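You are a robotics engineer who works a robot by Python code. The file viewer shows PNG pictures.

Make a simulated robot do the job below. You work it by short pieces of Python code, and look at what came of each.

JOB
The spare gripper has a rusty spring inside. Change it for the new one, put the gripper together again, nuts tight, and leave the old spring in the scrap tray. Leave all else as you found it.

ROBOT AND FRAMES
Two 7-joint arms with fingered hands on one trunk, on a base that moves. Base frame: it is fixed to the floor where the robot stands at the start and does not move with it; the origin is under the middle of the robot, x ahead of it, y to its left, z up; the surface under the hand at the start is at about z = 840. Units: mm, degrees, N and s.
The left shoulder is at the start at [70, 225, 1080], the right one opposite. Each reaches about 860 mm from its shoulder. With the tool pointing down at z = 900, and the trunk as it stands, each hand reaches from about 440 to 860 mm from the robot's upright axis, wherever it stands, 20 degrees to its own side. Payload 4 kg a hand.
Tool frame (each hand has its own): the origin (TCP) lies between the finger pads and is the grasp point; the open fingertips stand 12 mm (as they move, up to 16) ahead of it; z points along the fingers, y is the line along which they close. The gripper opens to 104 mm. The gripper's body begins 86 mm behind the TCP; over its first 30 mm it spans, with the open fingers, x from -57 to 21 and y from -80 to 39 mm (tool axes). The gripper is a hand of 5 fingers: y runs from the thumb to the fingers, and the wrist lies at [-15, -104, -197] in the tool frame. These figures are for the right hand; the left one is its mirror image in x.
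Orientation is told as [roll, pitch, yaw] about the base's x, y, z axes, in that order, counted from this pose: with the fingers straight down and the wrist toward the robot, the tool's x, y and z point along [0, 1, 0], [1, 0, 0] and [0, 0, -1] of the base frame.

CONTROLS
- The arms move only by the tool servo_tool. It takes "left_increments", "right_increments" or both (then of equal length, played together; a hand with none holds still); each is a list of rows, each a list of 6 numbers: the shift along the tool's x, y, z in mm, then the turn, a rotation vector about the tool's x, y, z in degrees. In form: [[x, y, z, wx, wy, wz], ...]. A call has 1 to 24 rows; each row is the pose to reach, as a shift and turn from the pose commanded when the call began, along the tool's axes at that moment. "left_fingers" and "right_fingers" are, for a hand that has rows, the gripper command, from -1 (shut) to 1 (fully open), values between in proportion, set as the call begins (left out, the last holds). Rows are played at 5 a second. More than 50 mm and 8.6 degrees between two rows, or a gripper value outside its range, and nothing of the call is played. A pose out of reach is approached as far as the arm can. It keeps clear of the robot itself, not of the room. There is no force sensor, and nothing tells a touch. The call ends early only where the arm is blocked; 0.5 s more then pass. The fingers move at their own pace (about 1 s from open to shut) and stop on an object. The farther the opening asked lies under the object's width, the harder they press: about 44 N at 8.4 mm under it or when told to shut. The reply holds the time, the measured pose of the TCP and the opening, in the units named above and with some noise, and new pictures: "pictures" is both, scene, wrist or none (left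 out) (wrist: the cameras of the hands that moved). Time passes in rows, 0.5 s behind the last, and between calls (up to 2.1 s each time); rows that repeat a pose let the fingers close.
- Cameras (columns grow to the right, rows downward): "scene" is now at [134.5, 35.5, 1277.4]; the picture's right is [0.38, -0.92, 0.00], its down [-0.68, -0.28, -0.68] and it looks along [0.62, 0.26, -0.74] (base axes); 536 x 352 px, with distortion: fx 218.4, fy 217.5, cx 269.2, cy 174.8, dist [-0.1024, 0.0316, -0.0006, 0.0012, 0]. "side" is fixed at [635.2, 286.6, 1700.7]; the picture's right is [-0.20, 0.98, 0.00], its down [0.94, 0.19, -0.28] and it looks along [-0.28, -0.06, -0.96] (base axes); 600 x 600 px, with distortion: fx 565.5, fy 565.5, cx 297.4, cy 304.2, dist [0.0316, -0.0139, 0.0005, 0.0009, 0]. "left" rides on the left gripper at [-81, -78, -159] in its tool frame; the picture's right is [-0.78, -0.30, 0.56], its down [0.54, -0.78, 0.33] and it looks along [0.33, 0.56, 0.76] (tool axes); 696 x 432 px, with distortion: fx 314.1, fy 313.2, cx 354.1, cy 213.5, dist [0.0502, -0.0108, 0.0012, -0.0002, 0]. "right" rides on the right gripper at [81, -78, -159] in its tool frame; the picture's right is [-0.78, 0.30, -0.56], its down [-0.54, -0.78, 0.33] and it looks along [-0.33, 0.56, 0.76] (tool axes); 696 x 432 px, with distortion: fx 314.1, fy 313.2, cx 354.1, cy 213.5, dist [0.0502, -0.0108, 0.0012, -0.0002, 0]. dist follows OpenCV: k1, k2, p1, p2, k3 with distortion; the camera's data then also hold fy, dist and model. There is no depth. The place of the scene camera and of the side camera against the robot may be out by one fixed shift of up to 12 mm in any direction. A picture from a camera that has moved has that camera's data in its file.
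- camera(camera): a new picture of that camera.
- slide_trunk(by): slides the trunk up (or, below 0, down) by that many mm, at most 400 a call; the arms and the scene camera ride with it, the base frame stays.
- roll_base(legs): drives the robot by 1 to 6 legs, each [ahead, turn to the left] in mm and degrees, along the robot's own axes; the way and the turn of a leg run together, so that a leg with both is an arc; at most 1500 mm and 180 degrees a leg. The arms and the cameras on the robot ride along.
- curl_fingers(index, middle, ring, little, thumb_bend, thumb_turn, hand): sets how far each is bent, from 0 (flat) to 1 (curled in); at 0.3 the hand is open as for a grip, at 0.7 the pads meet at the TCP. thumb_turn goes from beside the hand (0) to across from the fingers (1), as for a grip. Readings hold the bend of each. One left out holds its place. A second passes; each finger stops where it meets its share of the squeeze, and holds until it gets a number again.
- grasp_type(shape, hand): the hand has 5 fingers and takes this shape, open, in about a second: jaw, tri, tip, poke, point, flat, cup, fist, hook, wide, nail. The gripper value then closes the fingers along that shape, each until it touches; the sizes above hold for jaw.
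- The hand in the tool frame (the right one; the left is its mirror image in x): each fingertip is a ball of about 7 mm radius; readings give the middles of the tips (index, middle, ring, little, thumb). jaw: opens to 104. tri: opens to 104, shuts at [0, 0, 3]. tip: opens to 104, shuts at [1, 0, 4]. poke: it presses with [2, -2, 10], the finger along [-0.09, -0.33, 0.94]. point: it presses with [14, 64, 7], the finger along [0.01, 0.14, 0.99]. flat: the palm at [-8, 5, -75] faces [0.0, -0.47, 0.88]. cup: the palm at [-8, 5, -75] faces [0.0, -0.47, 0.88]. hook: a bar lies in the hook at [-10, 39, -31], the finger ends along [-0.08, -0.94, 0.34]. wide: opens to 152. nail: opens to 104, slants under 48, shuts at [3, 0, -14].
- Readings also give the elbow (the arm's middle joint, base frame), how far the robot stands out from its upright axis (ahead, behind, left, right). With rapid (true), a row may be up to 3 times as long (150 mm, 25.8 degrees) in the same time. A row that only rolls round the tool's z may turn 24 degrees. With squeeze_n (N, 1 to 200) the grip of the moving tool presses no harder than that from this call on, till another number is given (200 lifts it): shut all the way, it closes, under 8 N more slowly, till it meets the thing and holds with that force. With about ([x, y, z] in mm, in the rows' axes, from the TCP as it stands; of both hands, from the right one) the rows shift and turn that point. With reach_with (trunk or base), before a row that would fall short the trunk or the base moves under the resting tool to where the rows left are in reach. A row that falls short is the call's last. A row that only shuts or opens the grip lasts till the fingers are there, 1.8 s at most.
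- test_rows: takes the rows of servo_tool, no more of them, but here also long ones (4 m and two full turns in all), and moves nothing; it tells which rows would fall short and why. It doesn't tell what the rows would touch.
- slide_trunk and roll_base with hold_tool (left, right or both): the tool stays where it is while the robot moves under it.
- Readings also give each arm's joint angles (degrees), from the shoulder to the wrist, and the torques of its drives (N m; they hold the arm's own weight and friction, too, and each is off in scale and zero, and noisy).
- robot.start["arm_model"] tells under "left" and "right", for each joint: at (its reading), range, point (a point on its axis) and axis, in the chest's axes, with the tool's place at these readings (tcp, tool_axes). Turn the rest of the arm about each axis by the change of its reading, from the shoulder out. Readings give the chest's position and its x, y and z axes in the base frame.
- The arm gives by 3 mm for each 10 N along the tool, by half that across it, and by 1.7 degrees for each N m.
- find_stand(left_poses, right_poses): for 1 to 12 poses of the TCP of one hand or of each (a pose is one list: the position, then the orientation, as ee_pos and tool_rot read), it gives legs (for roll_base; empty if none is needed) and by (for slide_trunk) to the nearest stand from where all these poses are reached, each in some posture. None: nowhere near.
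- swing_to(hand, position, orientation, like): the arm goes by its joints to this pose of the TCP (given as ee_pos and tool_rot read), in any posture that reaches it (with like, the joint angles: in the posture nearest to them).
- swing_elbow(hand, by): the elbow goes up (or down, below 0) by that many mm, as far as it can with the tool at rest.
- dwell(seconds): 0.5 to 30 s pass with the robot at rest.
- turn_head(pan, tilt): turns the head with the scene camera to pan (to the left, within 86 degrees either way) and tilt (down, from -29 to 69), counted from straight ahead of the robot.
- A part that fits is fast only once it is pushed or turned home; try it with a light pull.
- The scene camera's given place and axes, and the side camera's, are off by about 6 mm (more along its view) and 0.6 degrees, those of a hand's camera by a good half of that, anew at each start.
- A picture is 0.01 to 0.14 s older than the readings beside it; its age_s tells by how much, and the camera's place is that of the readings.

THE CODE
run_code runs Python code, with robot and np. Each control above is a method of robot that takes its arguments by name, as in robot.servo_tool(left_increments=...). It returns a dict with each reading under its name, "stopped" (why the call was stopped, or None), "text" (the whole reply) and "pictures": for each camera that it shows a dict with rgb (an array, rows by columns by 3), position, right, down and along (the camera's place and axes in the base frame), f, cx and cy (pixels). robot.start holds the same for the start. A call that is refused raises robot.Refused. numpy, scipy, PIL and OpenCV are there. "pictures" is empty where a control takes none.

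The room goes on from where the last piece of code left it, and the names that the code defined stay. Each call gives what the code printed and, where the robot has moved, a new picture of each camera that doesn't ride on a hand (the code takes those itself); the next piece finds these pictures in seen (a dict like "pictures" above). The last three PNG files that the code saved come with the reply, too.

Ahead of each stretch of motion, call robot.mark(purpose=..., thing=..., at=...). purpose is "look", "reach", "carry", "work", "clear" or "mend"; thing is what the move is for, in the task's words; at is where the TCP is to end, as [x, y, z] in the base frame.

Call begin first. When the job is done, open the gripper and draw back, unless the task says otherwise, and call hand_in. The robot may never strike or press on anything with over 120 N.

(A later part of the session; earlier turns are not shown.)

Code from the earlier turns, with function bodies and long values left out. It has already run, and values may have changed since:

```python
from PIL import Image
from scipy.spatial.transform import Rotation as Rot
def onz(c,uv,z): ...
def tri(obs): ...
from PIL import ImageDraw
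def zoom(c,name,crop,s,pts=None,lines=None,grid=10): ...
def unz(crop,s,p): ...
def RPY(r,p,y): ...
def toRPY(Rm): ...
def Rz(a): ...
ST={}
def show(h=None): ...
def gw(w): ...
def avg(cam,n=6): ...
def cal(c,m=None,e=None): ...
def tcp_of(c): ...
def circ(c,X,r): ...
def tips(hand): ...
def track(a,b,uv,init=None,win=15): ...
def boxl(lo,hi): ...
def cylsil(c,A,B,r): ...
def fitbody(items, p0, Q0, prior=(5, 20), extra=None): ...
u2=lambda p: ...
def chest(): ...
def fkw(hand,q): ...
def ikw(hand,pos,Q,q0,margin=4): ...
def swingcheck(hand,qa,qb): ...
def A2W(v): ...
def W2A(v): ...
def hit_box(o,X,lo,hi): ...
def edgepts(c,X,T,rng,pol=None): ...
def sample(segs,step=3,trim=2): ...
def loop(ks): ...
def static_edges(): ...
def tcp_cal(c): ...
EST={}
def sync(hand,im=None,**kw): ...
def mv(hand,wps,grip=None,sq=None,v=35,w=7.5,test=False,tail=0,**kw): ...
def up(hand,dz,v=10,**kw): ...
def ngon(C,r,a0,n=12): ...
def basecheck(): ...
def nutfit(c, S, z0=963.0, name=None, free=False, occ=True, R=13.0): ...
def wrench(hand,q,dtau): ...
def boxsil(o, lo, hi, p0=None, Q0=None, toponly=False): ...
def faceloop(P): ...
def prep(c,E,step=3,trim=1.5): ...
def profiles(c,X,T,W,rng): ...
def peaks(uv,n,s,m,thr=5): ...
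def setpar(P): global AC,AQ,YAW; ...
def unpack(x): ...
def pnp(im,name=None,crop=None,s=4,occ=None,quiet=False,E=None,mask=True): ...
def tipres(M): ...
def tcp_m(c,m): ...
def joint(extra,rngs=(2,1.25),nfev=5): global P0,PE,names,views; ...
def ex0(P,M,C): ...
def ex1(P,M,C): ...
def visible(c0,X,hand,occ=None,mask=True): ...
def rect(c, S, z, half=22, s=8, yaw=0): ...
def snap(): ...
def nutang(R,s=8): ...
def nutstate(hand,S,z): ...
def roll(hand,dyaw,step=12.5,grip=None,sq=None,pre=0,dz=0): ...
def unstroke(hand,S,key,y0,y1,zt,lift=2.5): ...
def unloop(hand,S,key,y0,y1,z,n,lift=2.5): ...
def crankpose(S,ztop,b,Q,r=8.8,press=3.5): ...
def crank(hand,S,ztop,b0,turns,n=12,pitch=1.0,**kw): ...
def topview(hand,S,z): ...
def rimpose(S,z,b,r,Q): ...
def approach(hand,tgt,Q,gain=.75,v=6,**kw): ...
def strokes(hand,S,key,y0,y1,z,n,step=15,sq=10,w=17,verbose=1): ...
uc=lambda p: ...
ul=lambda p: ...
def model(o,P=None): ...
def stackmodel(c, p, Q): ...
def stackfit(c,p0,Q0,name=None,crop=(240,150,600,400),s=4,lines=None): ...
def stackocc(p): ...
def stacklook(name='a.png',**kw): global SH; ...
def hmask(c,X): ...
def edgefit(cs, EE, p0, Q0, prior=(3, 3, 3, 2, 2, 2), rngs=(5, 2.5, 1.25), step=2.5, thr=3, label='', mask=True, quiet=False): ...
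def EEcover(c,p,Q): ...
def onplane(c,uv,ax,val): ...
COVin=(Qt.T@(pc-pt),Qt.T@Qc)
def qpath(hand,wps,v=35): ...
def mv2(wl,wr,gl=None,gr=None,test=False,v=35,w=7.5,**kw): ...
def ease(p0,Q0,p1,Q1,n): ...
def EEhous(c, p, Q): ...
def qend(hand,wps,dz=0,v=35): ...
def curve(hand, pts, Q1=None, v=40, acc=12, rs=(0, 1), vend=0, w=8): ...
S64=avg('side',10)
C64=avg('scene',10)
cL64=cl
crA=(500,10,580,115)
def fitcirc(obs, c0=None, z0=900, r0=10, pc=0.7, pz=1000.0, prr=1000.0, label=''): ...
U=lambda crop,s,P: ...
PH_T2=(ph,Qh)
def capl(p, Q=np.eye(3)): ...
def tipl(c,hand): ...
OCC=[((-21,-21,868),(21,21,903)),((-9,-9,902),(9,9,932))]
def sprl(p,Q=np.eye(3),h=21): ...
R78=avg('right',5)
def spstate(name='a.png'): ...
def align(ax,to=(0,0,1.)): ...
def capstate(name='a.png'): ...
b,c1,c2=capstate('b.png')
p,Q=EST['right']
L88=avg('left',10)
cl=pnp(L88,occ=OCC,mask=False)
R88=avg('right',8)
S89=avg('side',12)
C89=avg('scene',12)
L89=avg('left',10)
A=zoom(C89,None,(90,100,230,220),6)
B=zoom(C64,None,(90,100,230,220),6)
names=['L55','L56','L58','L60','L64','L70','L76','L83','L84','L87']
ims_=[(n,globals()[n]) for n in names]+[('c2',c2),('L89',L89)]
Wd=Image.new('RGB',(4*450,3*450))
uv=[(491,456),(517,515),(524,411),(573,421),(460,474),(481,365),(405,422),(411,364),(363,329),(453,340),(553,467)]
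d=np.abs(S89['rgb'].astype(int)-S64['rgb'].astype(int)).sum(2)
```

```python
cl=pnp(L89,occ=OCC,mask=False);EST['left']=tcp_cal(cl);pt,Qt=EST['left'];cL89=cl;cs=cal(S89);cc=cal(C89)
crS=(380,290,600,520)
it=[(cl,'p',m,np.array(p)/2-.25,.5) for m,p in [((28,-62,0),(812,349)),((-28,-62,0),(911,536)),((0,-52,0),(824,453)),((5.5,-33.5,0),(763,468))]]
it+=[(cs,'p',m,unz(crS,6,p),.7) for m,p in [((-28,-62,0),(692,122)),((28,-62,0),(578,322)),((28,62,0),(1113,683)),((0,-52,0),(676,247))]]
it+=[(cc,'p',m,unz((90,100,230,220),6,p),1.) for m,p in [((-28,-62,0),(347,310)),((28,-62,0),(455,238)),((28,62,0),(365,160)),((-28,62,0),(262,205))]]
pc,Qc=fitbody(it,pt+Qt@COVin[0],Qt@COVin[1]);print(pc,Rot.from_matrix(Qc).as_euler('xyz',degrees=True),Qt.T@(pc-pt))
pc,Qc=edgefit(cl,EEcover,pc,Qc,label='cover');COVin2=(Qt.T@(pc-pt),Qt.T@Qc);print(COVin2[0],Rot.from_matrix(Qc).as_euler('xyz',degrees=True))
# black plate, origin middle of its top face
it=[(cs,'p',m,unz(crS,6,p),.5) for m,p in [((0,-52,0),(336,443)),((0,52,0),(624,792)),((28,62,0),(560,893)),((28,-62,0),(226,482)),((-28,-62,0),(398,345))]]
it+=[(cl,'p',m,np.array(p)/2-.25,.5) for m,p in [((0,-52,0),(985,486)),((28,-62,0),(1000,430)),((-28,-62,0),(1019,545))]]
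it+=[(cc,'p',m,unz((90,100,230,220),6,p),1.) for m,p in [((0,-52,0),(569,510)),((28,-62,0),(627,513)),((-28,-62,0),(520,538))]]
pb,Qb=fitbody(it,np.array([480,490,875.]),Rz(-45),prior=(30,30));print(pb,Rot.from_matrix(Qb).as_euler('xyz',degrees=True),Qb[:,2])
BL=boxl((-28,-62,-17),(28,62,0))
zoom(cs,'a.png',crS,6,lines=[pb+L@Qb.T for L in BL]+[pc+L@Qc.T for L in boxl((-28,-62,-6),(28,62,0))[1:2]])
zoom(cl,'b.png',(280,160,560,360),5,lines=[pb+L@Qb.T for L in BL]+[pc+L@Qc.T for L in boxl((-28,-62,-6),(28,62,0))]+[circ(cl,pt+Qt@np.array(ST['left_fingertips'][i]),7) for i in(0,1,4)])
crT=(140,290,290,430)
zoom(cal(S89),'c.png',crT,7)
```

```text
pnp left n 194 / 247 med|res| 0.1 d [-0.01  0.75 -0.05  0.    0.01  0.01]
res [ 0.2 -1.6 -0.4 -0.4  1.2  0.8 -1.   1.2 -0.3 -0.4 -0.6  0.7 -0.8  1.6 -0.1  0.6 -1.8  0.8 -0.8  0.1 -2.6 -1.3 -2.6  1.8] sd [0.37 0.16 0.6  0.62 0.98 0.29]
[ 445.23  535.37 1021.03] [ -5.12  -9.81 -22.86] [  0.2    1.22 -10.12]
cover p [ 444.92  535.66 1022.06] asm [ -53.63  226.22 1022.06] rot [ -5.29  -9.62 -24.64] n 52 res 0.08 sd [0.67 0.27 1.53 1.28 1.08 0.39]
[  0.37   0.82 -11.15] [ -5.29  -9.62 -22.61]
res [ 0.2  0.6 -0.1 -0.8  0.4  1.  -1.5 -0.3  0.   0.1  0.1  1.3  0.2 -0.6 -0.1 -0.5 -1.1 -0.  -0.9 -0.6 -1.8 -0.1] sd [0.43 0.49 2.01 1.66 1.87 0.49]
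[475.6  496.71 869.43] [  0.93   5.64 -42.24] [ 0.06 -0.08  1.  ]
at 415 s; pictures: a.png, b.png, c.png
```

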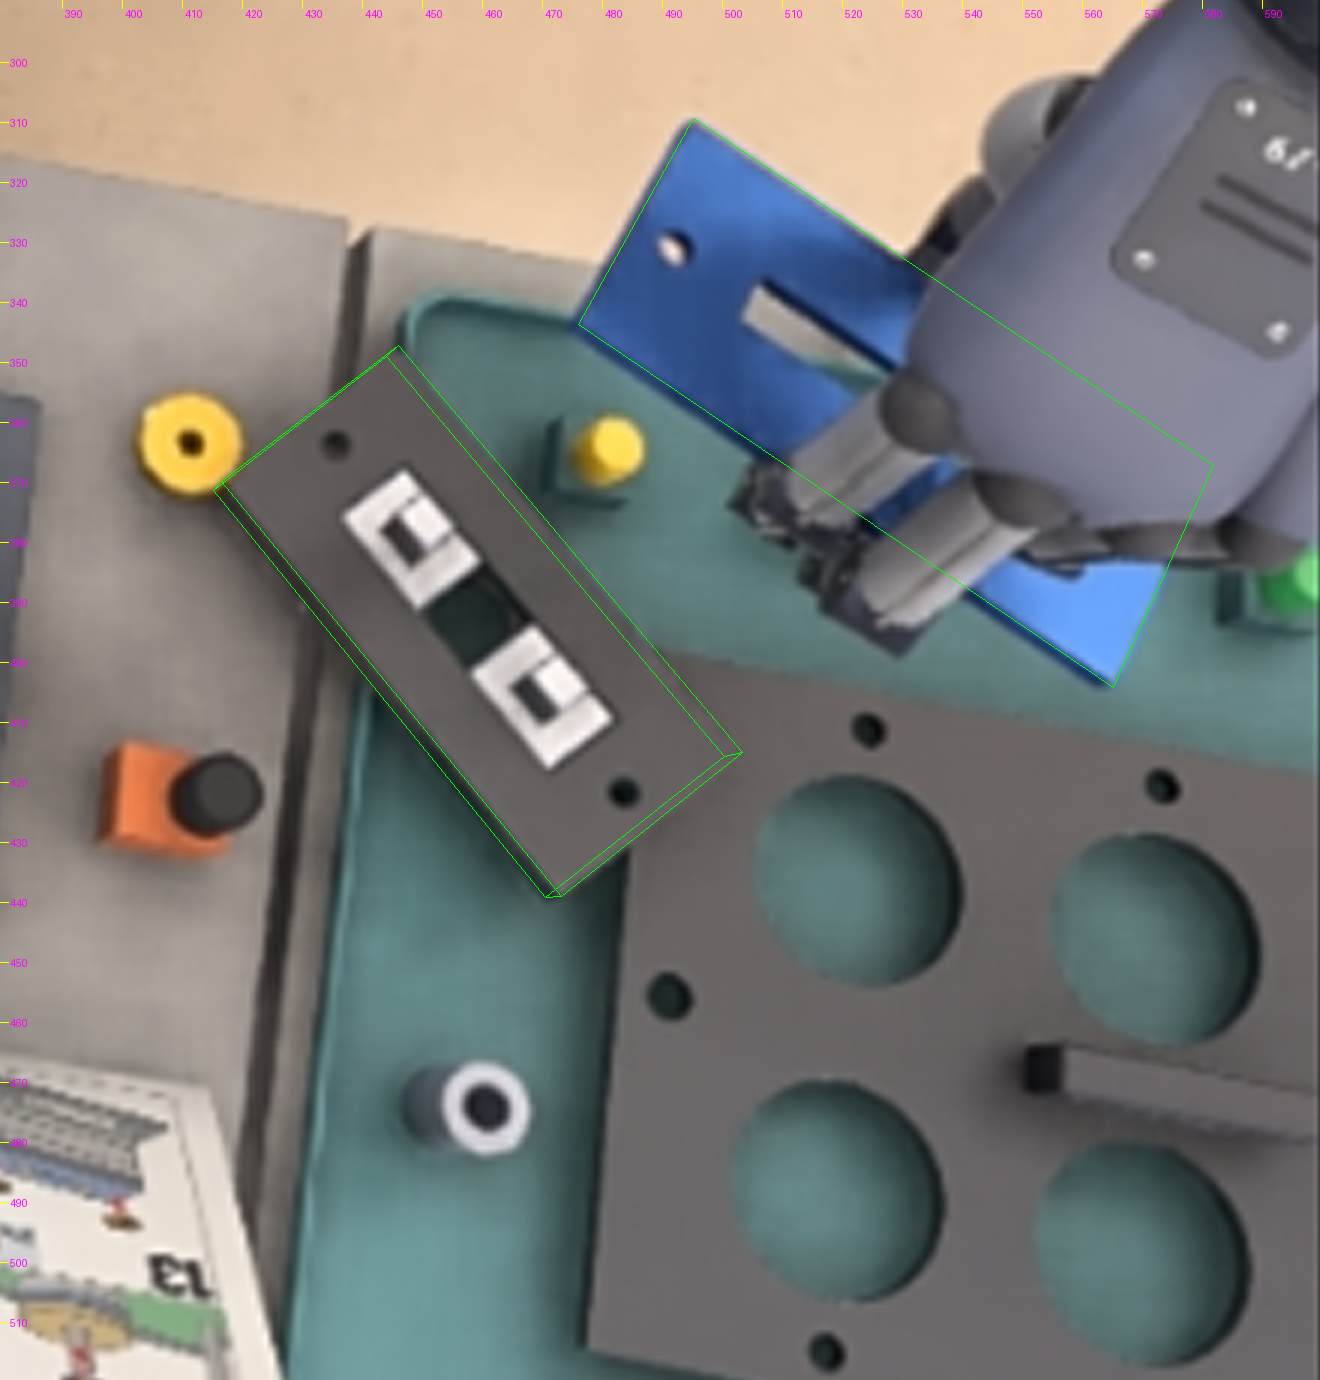

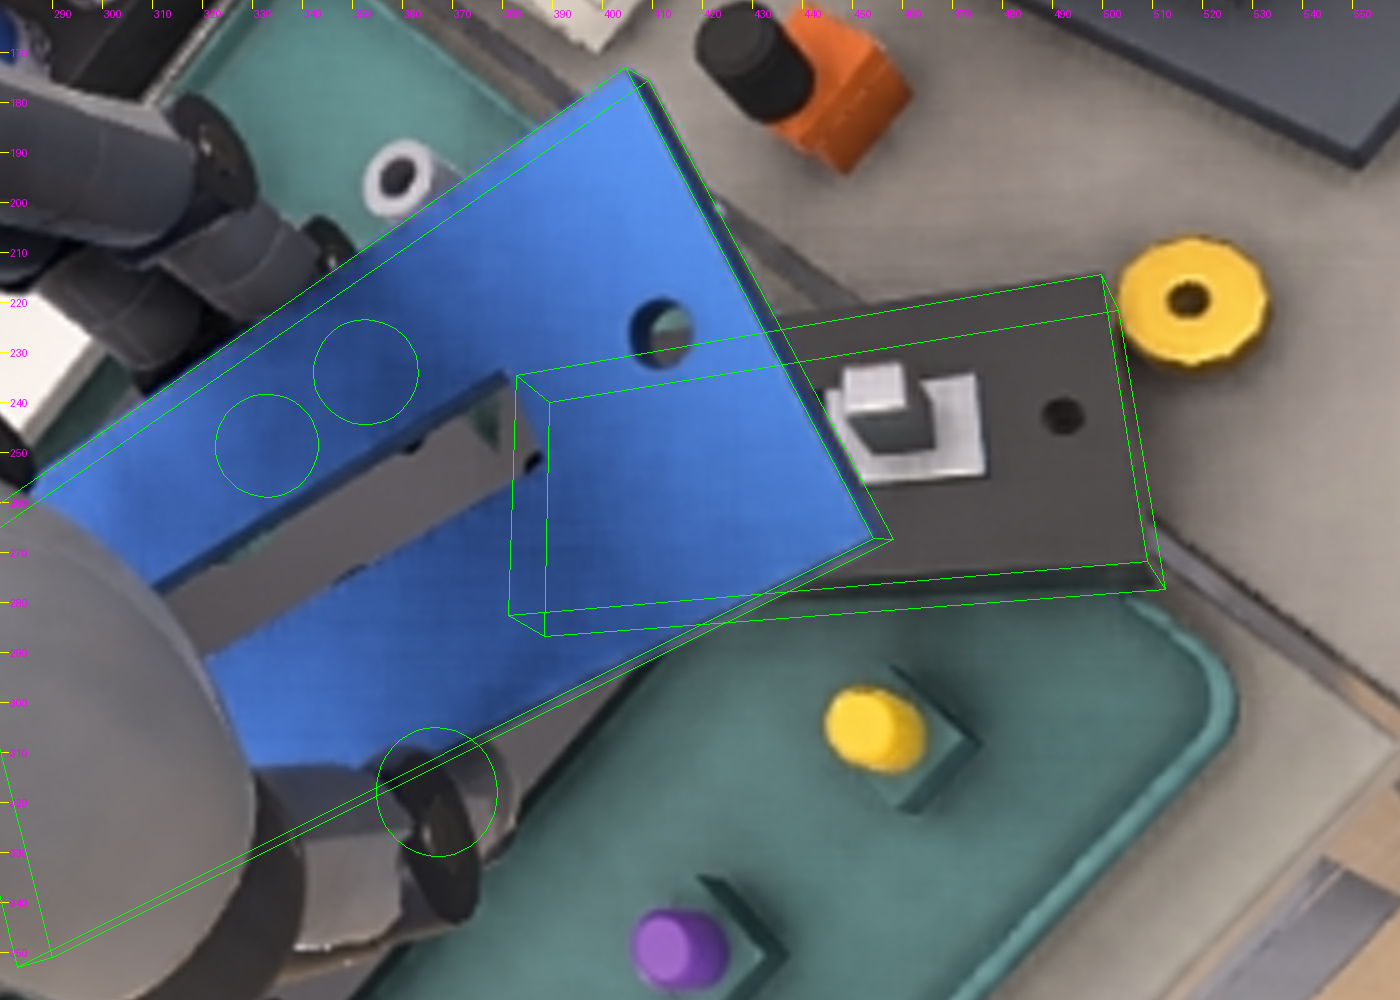

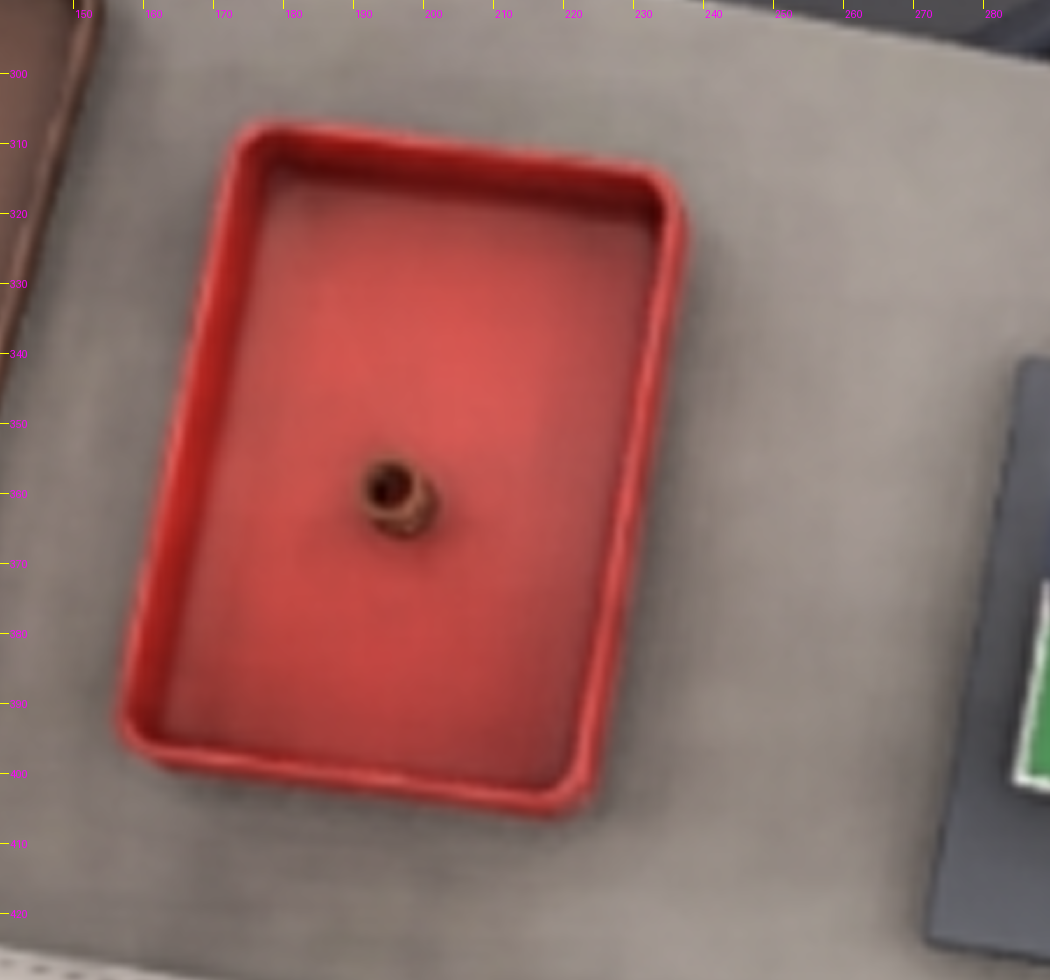

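```python
cs=cal(S89);c78=cal(R78)
zoom(c78,'a.png',(230,170,430,410),5)
zoom(cal(C89),'b.png',(270,175,330,245),14)
rim=[onz(cs,unz(crT,7,p),866) for p in [(228,200),(125,690),(680,240),(596,770),(300,128),(630,172),(190,760),(540,806)]];print(np.round(rim,1))
print(tri([(cs,unz(crT,7,(392,490))),(c78,unz((220,160,450,400),4,(452,493)))]))
```

```text
[[448.3  56.  866. ]
 [555.7  62.4 866. ]
 [438.  154.4 866. ]
 [552.9 163.  866. ]
 [429.4  67.2 866. ]
 [425.1 140.3 866. ]
 [567.2  79.5 866. ]
 [562.4 153.3 866. ]]
(array([502.99, 105.88, 862.71]), [0.09, 0.19])
at 415 s; pictures: a.png, b.png
```

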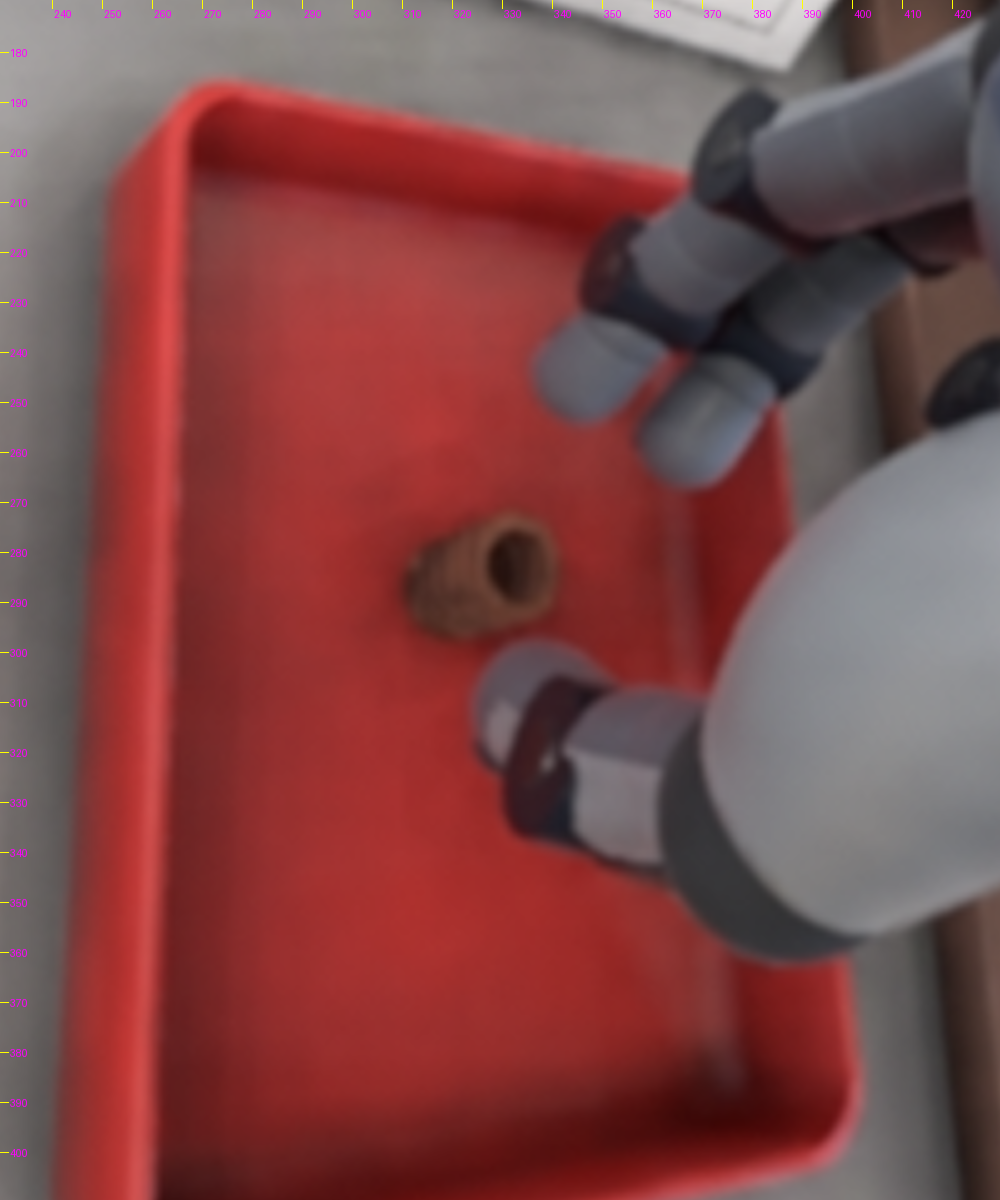

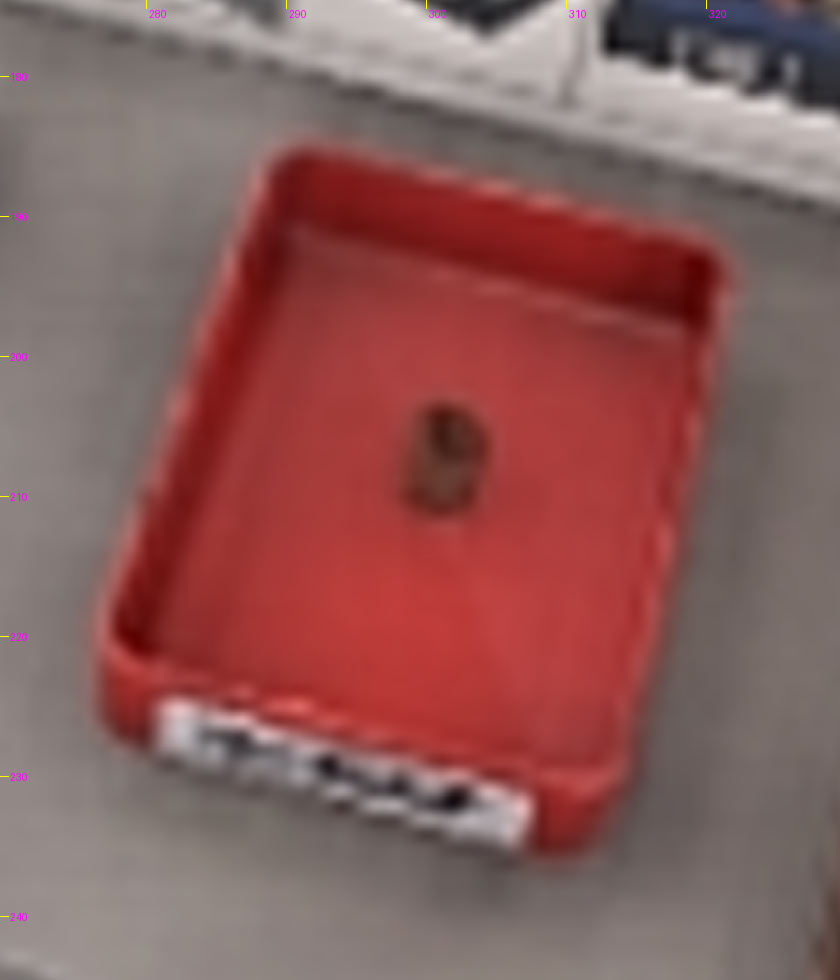

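```python
print(tri([(cs,unz(crT,7,(578,797))),(c78,unz((230,170,430,410),5,(197,100))),(cal(C89),unz((270,175,330,245),14,(285,155)))]))
Qcov=Rot.from_euler('xyz',[0,-3.5,3.5],degrees=True).as_matrix();QL=Qcov@COVin2[1].T;print(toRPY(QL))
pcov=np.array([496,108.7,905.]);PL=pcov-QL@COVin2[0];print(PL)
WL=curve('left',[(470,400,1012),(490,215,1005),(496,135,962),PL+[0,2,18],PL],QL,v=30,acc=7,rs=(0,.8))
PHt=PH_T2[0]+[1.3,.3,-8.5]
WR=curve('right',[(507,290,1000),(545,80,1005),(620,-60,985),(658,-84,960),(662.5,-86,942)],RPY(0,0,1.7),v=45,acc=18)
print(len(WL),len(WR),qend('left',WL+[(PL-[0,0,35],QL)]));mv2(WL,WR,test=True)
```

```text
(array([559.61, 158.81, 867.18]), [1.39, 0.74, 0.52])
[5.5  5.81 7.24]
[493.98 109.15 894.  ]
21 13 (array([ 107.,  -12., -121.,   88.,   73.,  -55.,   86.]), array([0.]))
21 every row is in reach
left fingertips at the last pose, as now bent (base frame): [[519.0, 105.0, 885.0], [516.0, 122.0, 887.0], [490.0, 129.0, 954.0], [488.0, 139.0, 961.0], [466.0, 107.0, 892.0]]
right fingertips at the last pose, as now bent (base frame): [[687.0, -77.0, 934.0], [688.0, -95.0, 934.0], [657.0, -112.0, 994.0], [657.0, -124.0, 1001.0], [639.0, -87.0, 935.0]]
at 415 s; pictures: scene, side
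```

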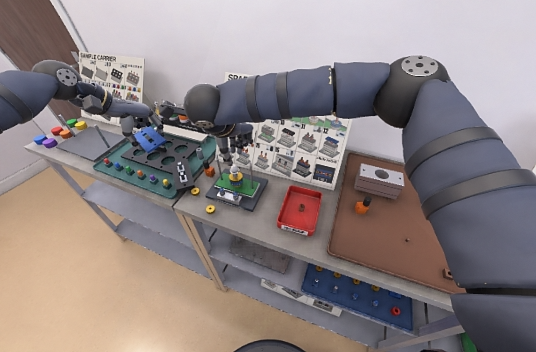

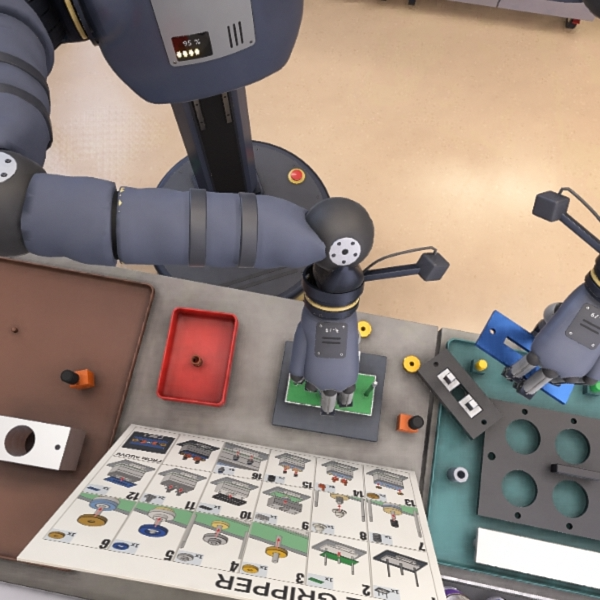

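```python
for i in range(3):
    r=robot.camera(camera='left');print(r['text'][:900] if i==0 else '',[ (k,r[k]) for k in r if k.startswith('left_') and ('finger' in k or 'grip' in k or 'bend' in k)])
print([(k,ST[k]) for k in ST if k not in('pictures','text')])
L90=avg('left',6);print(np.round(track(L89,L90,[(412,226),(405,174),(455,267),(381,234)],win=11)-np.array([(412,226),(405,174),(455,267),(381,234)]),2))
```

```text
taken []
 []
 []
[('stopped', None), ('time_s', 415.3), ('left_ee_pos', [444.5, 536.8, 1010.4]), ('left_tool_rot', [0.1, -0.1, -19.9]), ('left_grip_width', 37.3), ('left_shape', 'tri'), ('left_bend', [0.55, 0.56, 0.98, 0.99, 0.56, 1.0]), ('left_fingertips', [[-8.7, 26.5, 4.3], [9.0, 25.3, 4.1], [25.1, -8.1, -59.4], [36.5, -8.6, -64.5], [0.8, -27.3, 3.5]]), ('left_joint angles', [104.3, 45.8, -102.5, 72.2, 117.2, -57.6, -29.3]), ('left_joint torques', [16.22, -1.02, 9.35, -0.42, 0.34, 0.87, 0.25]), ('left_elbow', [42.5, 543.4, 1199.6]), ('right_ee_pos', [506.4, 308.9, 982.3]), ('right_tool_rot', [-0.4, 0.2, 8.3]), ('right_grip_width', 34.3), ('right_shape', 'tri'), ('right_bend', [0.57, 0.57, 0.96, 0.97, 0.57, 1.0]), ('right_fingertips', [[9.1, 23.9, 3.9], [-8.9, 23.8, 3.7], [-25.7, -7.8, -56.5], [-36.8, -7.9, -62.2], [0.1, -24.6, 3.3]]), ('right_joint angles', [106.3, 7.1, -105.0, 84.8, -109.2, 84.9, -79.2]), ('right_joint torques', [16.3, -0.09, 5.24, -3.57, -0.81, 0.27, 0.44]), ('right_elbow', [458.7, -19.8, 1233.4]), ('trunk travel left (down, up)', [-637.0, 303.0]), ('robot x, y, heading', [-2.0, -2.9, 29.8]), ('stands out', [715.0, 270.0, 519.0, 313.0]), ('chest position', [-0.2, 0.7, 1144.8]), ('chest axes', [[0.8671, 0.4981, -0.0005], [-0.4981, 0.8671, -0.0005], [0.0002, 0.0007, 1.0]]), ('head pan, tilt', [-8.1, 44.9]), ("right joints allow a turn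 about the tool's z of", [70.0, -70.0]), ("left joints allow a turn about the tool's z of", [50.0, -170.0])]
[[-0.1   0.06]
 [-0.02 -0.03]
 [ 0.3   0.09]
 [-0.36  0.24]]
at 415 s; pictures: none, as the robot has not moved
```

```python
robot.mark(purpose='reach',thing='housing',at=[662.5,-86,942])
mv('right',WR,grip=gw(76))
tips('left');print(ST['left_bend'])
L91=avg('left',8);cl=pnp(L91,occ=OCC,mask=False);EST['left']=tcp_cal(cl);pt,Qt=EST['left']
pc,Qc=edgefit(cl,EEcover,pt+Qt@COVin2[0],Qt@COVin2[1],label='cover');print(Qt.T@(pc-pt),Rot.from_matrix(Qc).as_euler('xyz',degrees=True))
zoom(cl,'a.png',(280,160,560,360),4,lines=[np.array(e[:2]) for e in EEcover(cl,pc,Qc)])
```

```text
right est [662.5 -86.  942. ] [-0.   0.   1.7] meas-est [ 0.68 -1.   -5.05] [ 0.26  0.23 -0.1 ] w 75.4 t 418.4
tips [[-8.7, 26.5, 4.3], [8.9, 25.2, 4.0], [24.4, -7.2, -56.4], [37.3, -7.8, -63.5], [-0.1, -28.2, 3.0]] w 38.0 tq [16.13, -1.59, 9.06, -0.5, 0.39, 0.83, 0.11]
[0.55, 0.55, 0.96, 0.97, 0.56, 1.0]
pnp left n 196 / 247 med|res| 0.12 d [ 1.16  0.73 -0.69  0.    0.02  0.06]
cover p [ 444.75  535.83 1023.36] asm [ -53.79  226.4  1023.36] rot [ -6.15  -9.39 -24.88] n 51 res 0.06 sd [0.65 0.29 1.53 1.3  1.02 0.4 ]
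[  0.79   0.11 -11.9 ] [ -6.15  -9.39 -22.85]
at 418 s; pictures: scene, side, a.png
```

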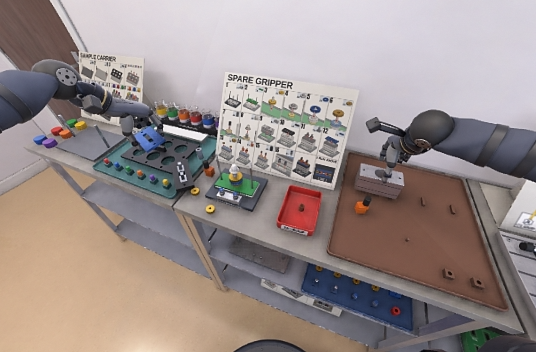

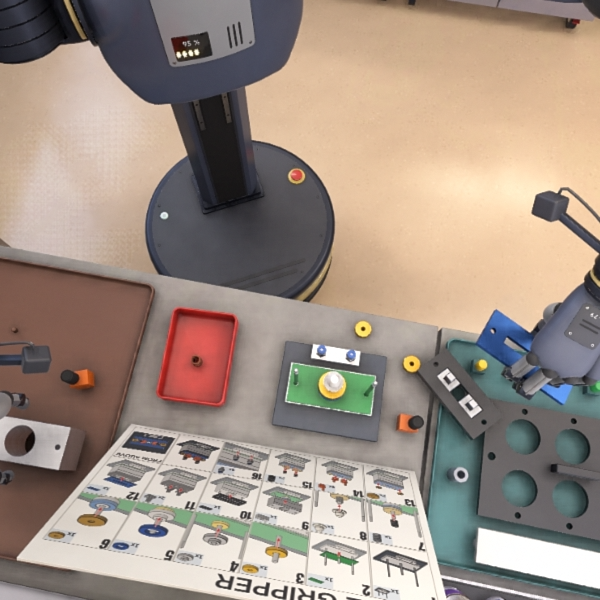

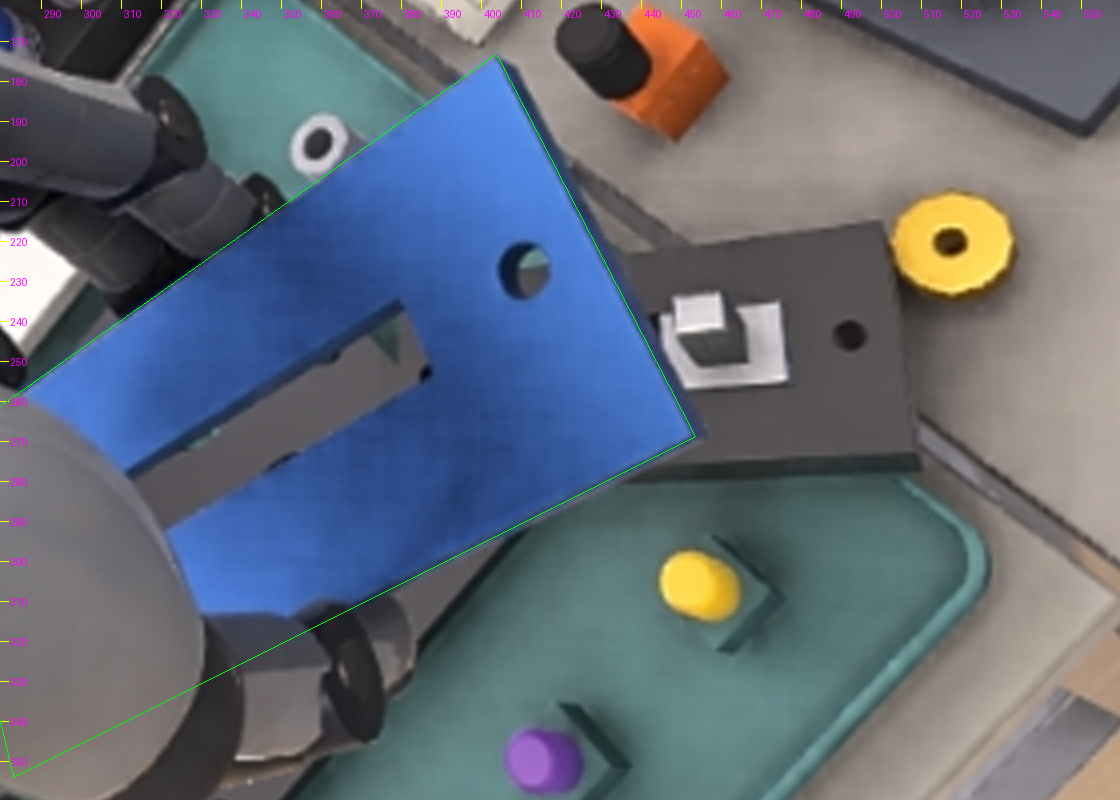

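```python
COVin2=(Qt.T@(pc-pt),Qt.T@Qc)
QL=Qcov@COVin2[1].T;PL=pcov-QL@COVin2[0]
WL=curve('left',[(470,400,1012),(490,215,1005),(496,135,962),PL+[0,2,18],PL],QL,v=28,acc=6,rs=(0,.8));print(len(WL))
robot.mark(purpose='mend',thing='blue cover, set aside to free the hand for the fallen black plate',at=[float(x) for x in PL-[0,0,33]])
mv('left',WL)
L92=avg('left',8);c=cal(L92);pt,Qt=tcp_of(L92);tips('left');show('left')
pc,Qc=edgefit(c,EEcover,pt+Qt@COVin2[0],Qt@COVin2[1],label='cover');print(Qt.T@(pc-pt),Rot.from_matrix(Qc).as_euler('xyz',degrees=True))
Image.fromarray(L92['rgb']).resize((1392,864),Image.BICUBIC).save('a.png')
C92=avg('scene',6);zoom(C92,'b.png',(255,150,345,245),10)
```

```text
23
left est [494.7  109.09 893.16] [6.45 5.46 7.47] meas-est [-2.34  1.79 -2.41] [0.14 0.03 0.01] w 38.0 t 423.5
tips [[-8.7, 26.5, 4.3], [8.9, 25.2, 4.0], [24.4, -7.2, -56.4], [37.3, -7.8, -63.5], [-0.1, -28.2, 3.0]] w 38.0 tq [14.55, 1.59, 8.46, -0.45, -0.76, 0.26, 0.25]
left pos [492.1, 110.4, 891.3] rot [6.7, 5.4, 7.3] w 38.0 tri q [95.9, -4.8, -104.1, 89.5, 62.8, -72.6, 77.1]
t 423.5 stopped None
cover p [493.92 109.38 902.05] asm [ -19.74 -201.53  902.05] rot [-0.13 -4.29  1.32] n 51 res 0.06 sd [0.5  0.31 1.53 1.2  1.23 0.4 ]
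[ -0.77  -0.1  -12.09] [-0.13 -4.29  3.35]
at 423 s; pictures: scene, side, a.png, b.png
```

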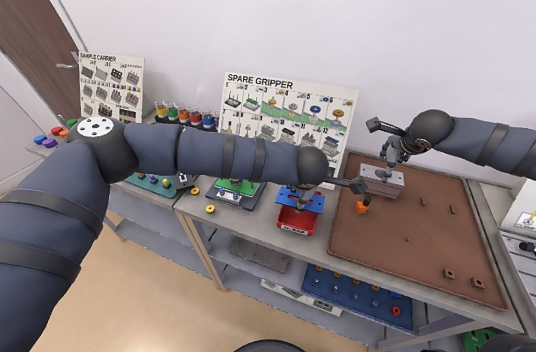

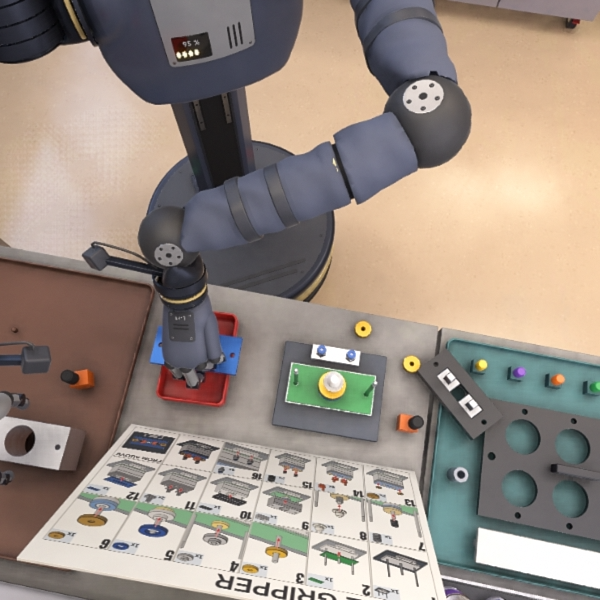

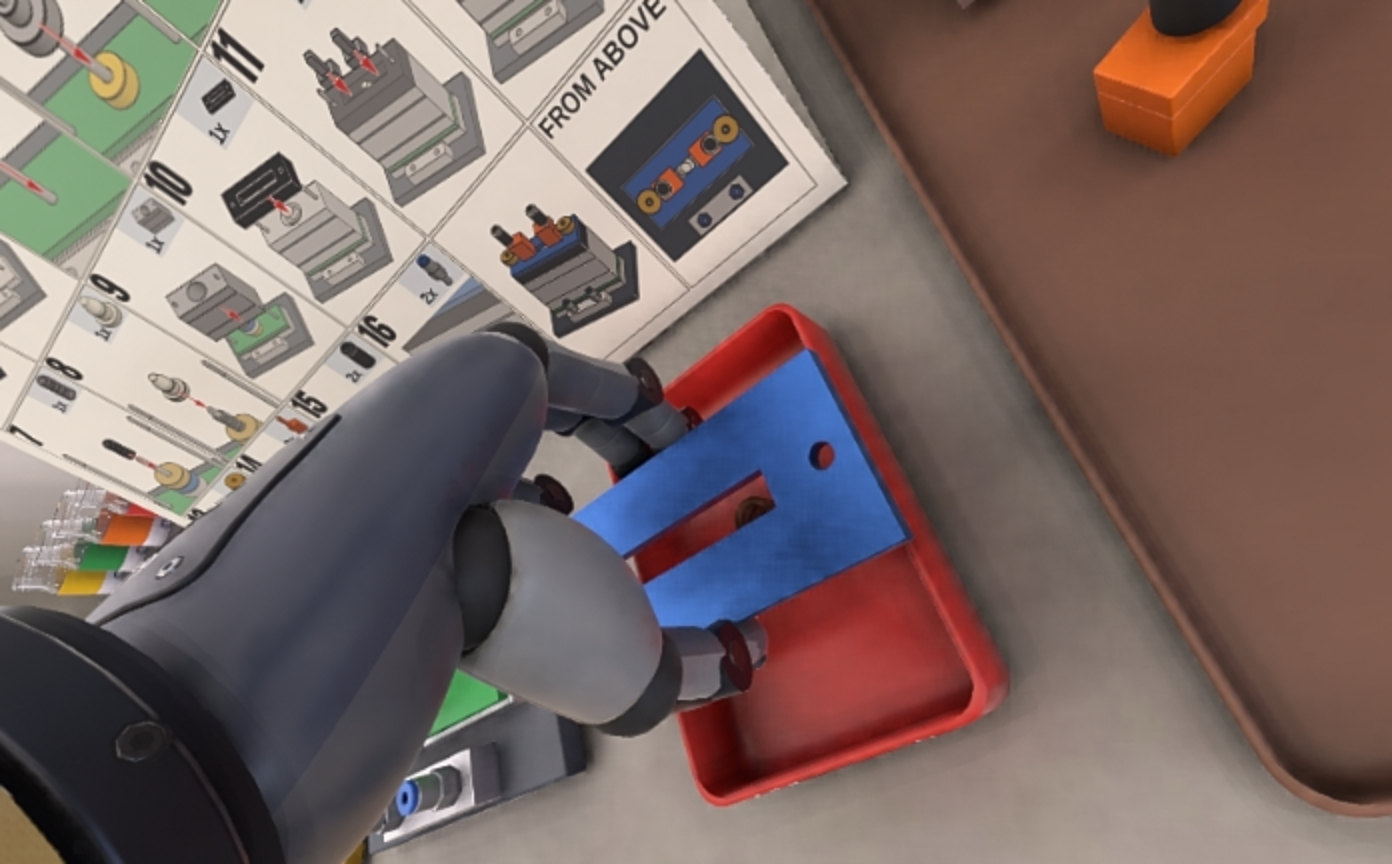

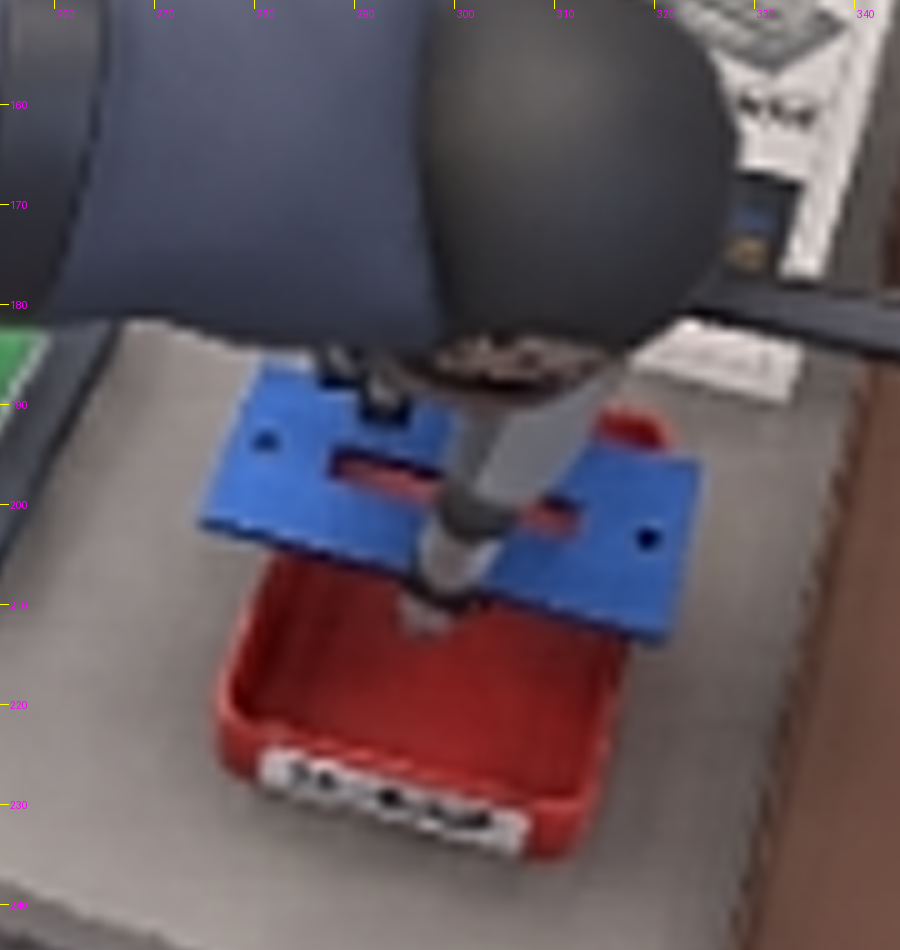

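```python
EST['left']=(pt,Qt)
mv('left',[(pt+[6,-.4,-20],Qt,7),(pt+[6,-.4,-29],Qt,3)])
L93=avg('left',6);c=cal(L93);p2,Q2=tcp_of(L93)
pc,Qc=edgefit(c,EEcover,p2+Q2@COVin2[0],Q2@COVin2[1],label='cover');print(p2,Q2.T@(pc-p2),Rot.from_matrix(Qc).as_euler('xyz',degrees=True))
zoom(c,'a.png',(280,140,520,400),4)
```

```text
left est [498.61 110.97 861.18] [6.59 5.48 7.48] meas-est [ 1.17 -1.12  1.55] [ 0.02 -0.03 -0.15] w 37.8 t 425.1
cover p [502.28 108.69 874.86] asm [ -11.4  -202.51  874.86] rot [-0.57 -1.81  0.61] n 50 res 0.06 sd [0.57 0.34 1.65 1.11 1.18 0.4 ]
[499.56 108.91 862.55] [  0.88   1.49 -12.49] [-0.57 -1.81  2.64]
at 425 s; pictures: scene, side, a.png
```

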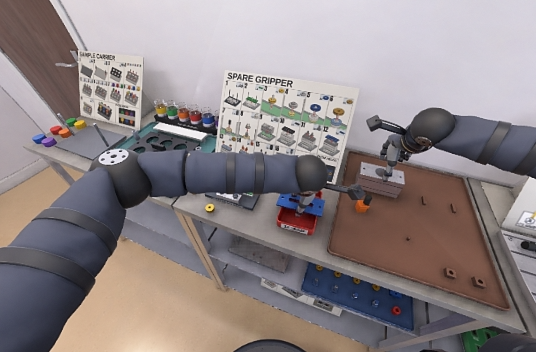

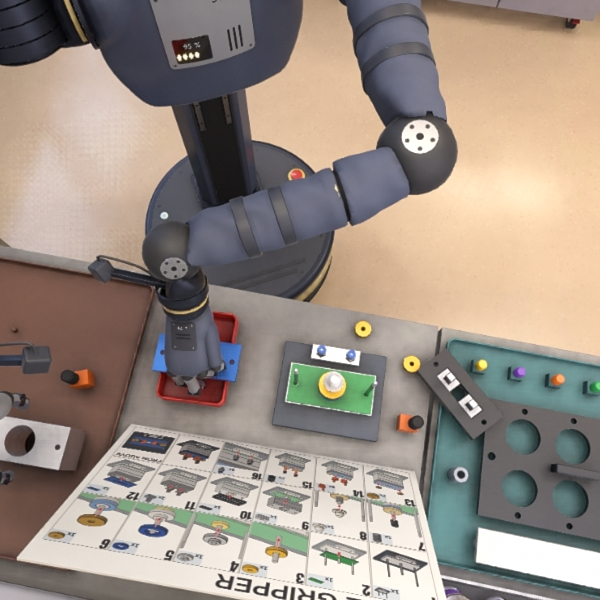

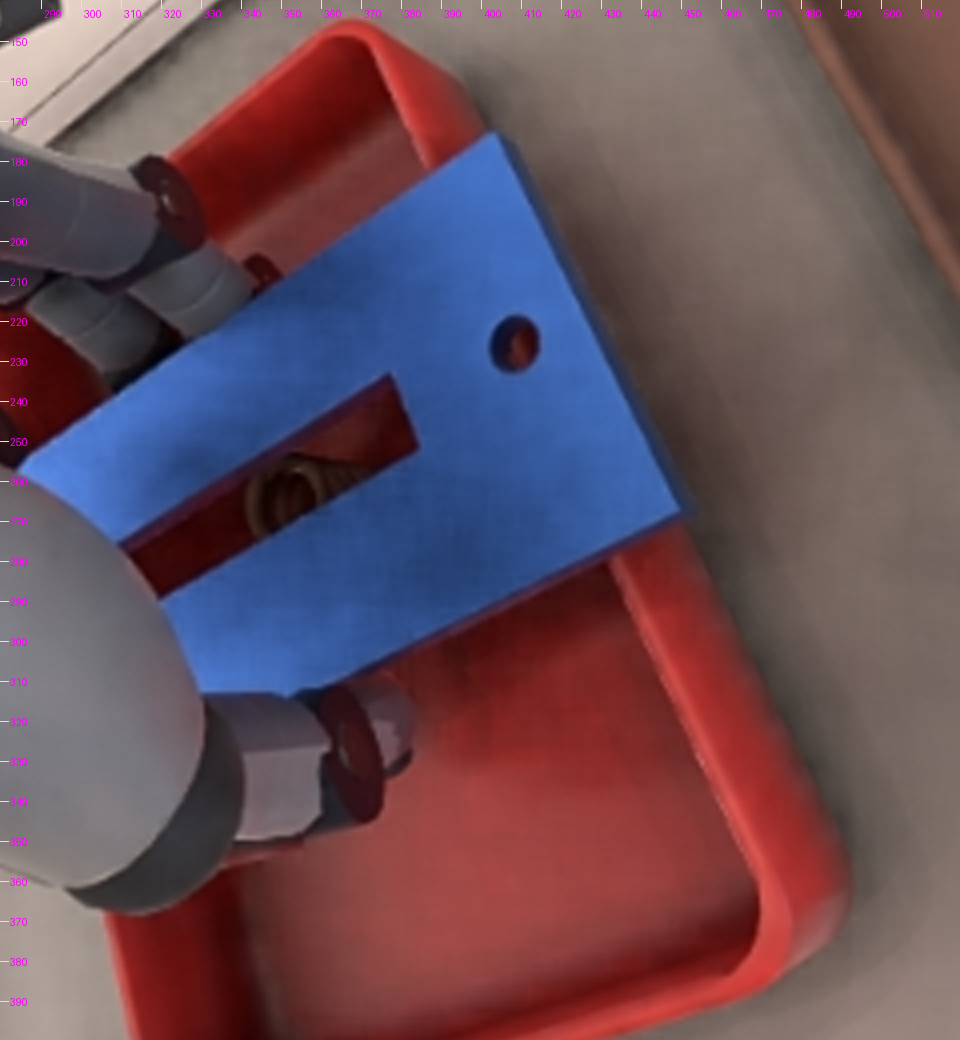

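```python
p,Q=EST['left']
mv('left',[(p+[0,0,1.3],Q,2),(p+[0,0,2.5],Q,2),(p+[0,0,6],Q,4),(p+[0,0,18],Q,12),(p+[0,0,42],Q,24)],grip=gw(76))
L94=avg('left',6);c=cal(L94);p2,Q2=tcp_of(L94);EST['left']=(p2,Q2)
pc,Qc=edgefit(c,EEcover,np.array([502,108.7,873.5]),Rz(2.6),label='cover on rim',prior=(3,3,1,.3,.3,3));COV_T=(pc,Qc)
zoom(c,'a.png',(280,140,540,400),4,lines=[np.array(e[:2]) for e in EEcover(c,pc,Qc)])
QB=RPY(0,0,-43)
WL=curve('left',[(497,130,960),(495,205,1000),(485,400,1005),(476,497,1000)],QB,v=45,acc=20,rs=(0,1))
if mv('left',WL,test=True):
    robot.mark(purpose='mend',thing='fallen black plate',at=[476,497,1000]);mv('left',WL,w=8.5)
    L95=avg('left',10);cl=sync('left',L95,occ=OCC);cL95=cl;show('left')
    zoom(cl,'b.png',(0,0,696,432),2,grid=0,lines=[pb+L@Qb.T for L in BL[1:2]])
```

```text
left est [498.61 110.97 903.18] [6.59 5.48 7.48] meas-est [ 1.51 -2.97  1.56] [-0.05 -0.07 -0.18] w 78.0 t 426.6
cover on rim p [503.21 106.98 876.35] asm [ -10.54 -204.25  876.35] rot [-0.16 -0.25  0.57] n 69 res 0.1 sd [0.16 0.15 0.5  0.29 0.29 0.18]
12 every row is in reach
left fingertips at the last pose, as now bent (base frame): [[501.0, 464.0, 996.0], [514.0, 476.0, 996.0], [487.0, 523.0, 1055.0], [493.0, 533.0, 1062.0], [441.0, 532.0, 997.0]]
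left est [ 476.  497. 1000.] [  0.   0. -43.] meas-est [-0.79  1.87 -0.36] [-0.34 -0.02  0.26] w 78.0 t 429.3
pnp left n 198 / 253 med|res| 0.1 d [ 0.34 -0.38 -1.09  0.02  0.03  0.01]
  sync left [475.29 498.83 998.62] [ -0.34   0.01 -42.72] asm [-24.57 188.34 998.62]
left pos [475.4, 498.6, 999.5] rot [-0.2, 0.0, -42.8] w 78.0 tri q [83.4, 32.4, -63.2, 56.6, 100.9, -82.4, -50.1]
t 429.3 stopped None
at 429 s; pictures: scene, side, a.png, b.png
```

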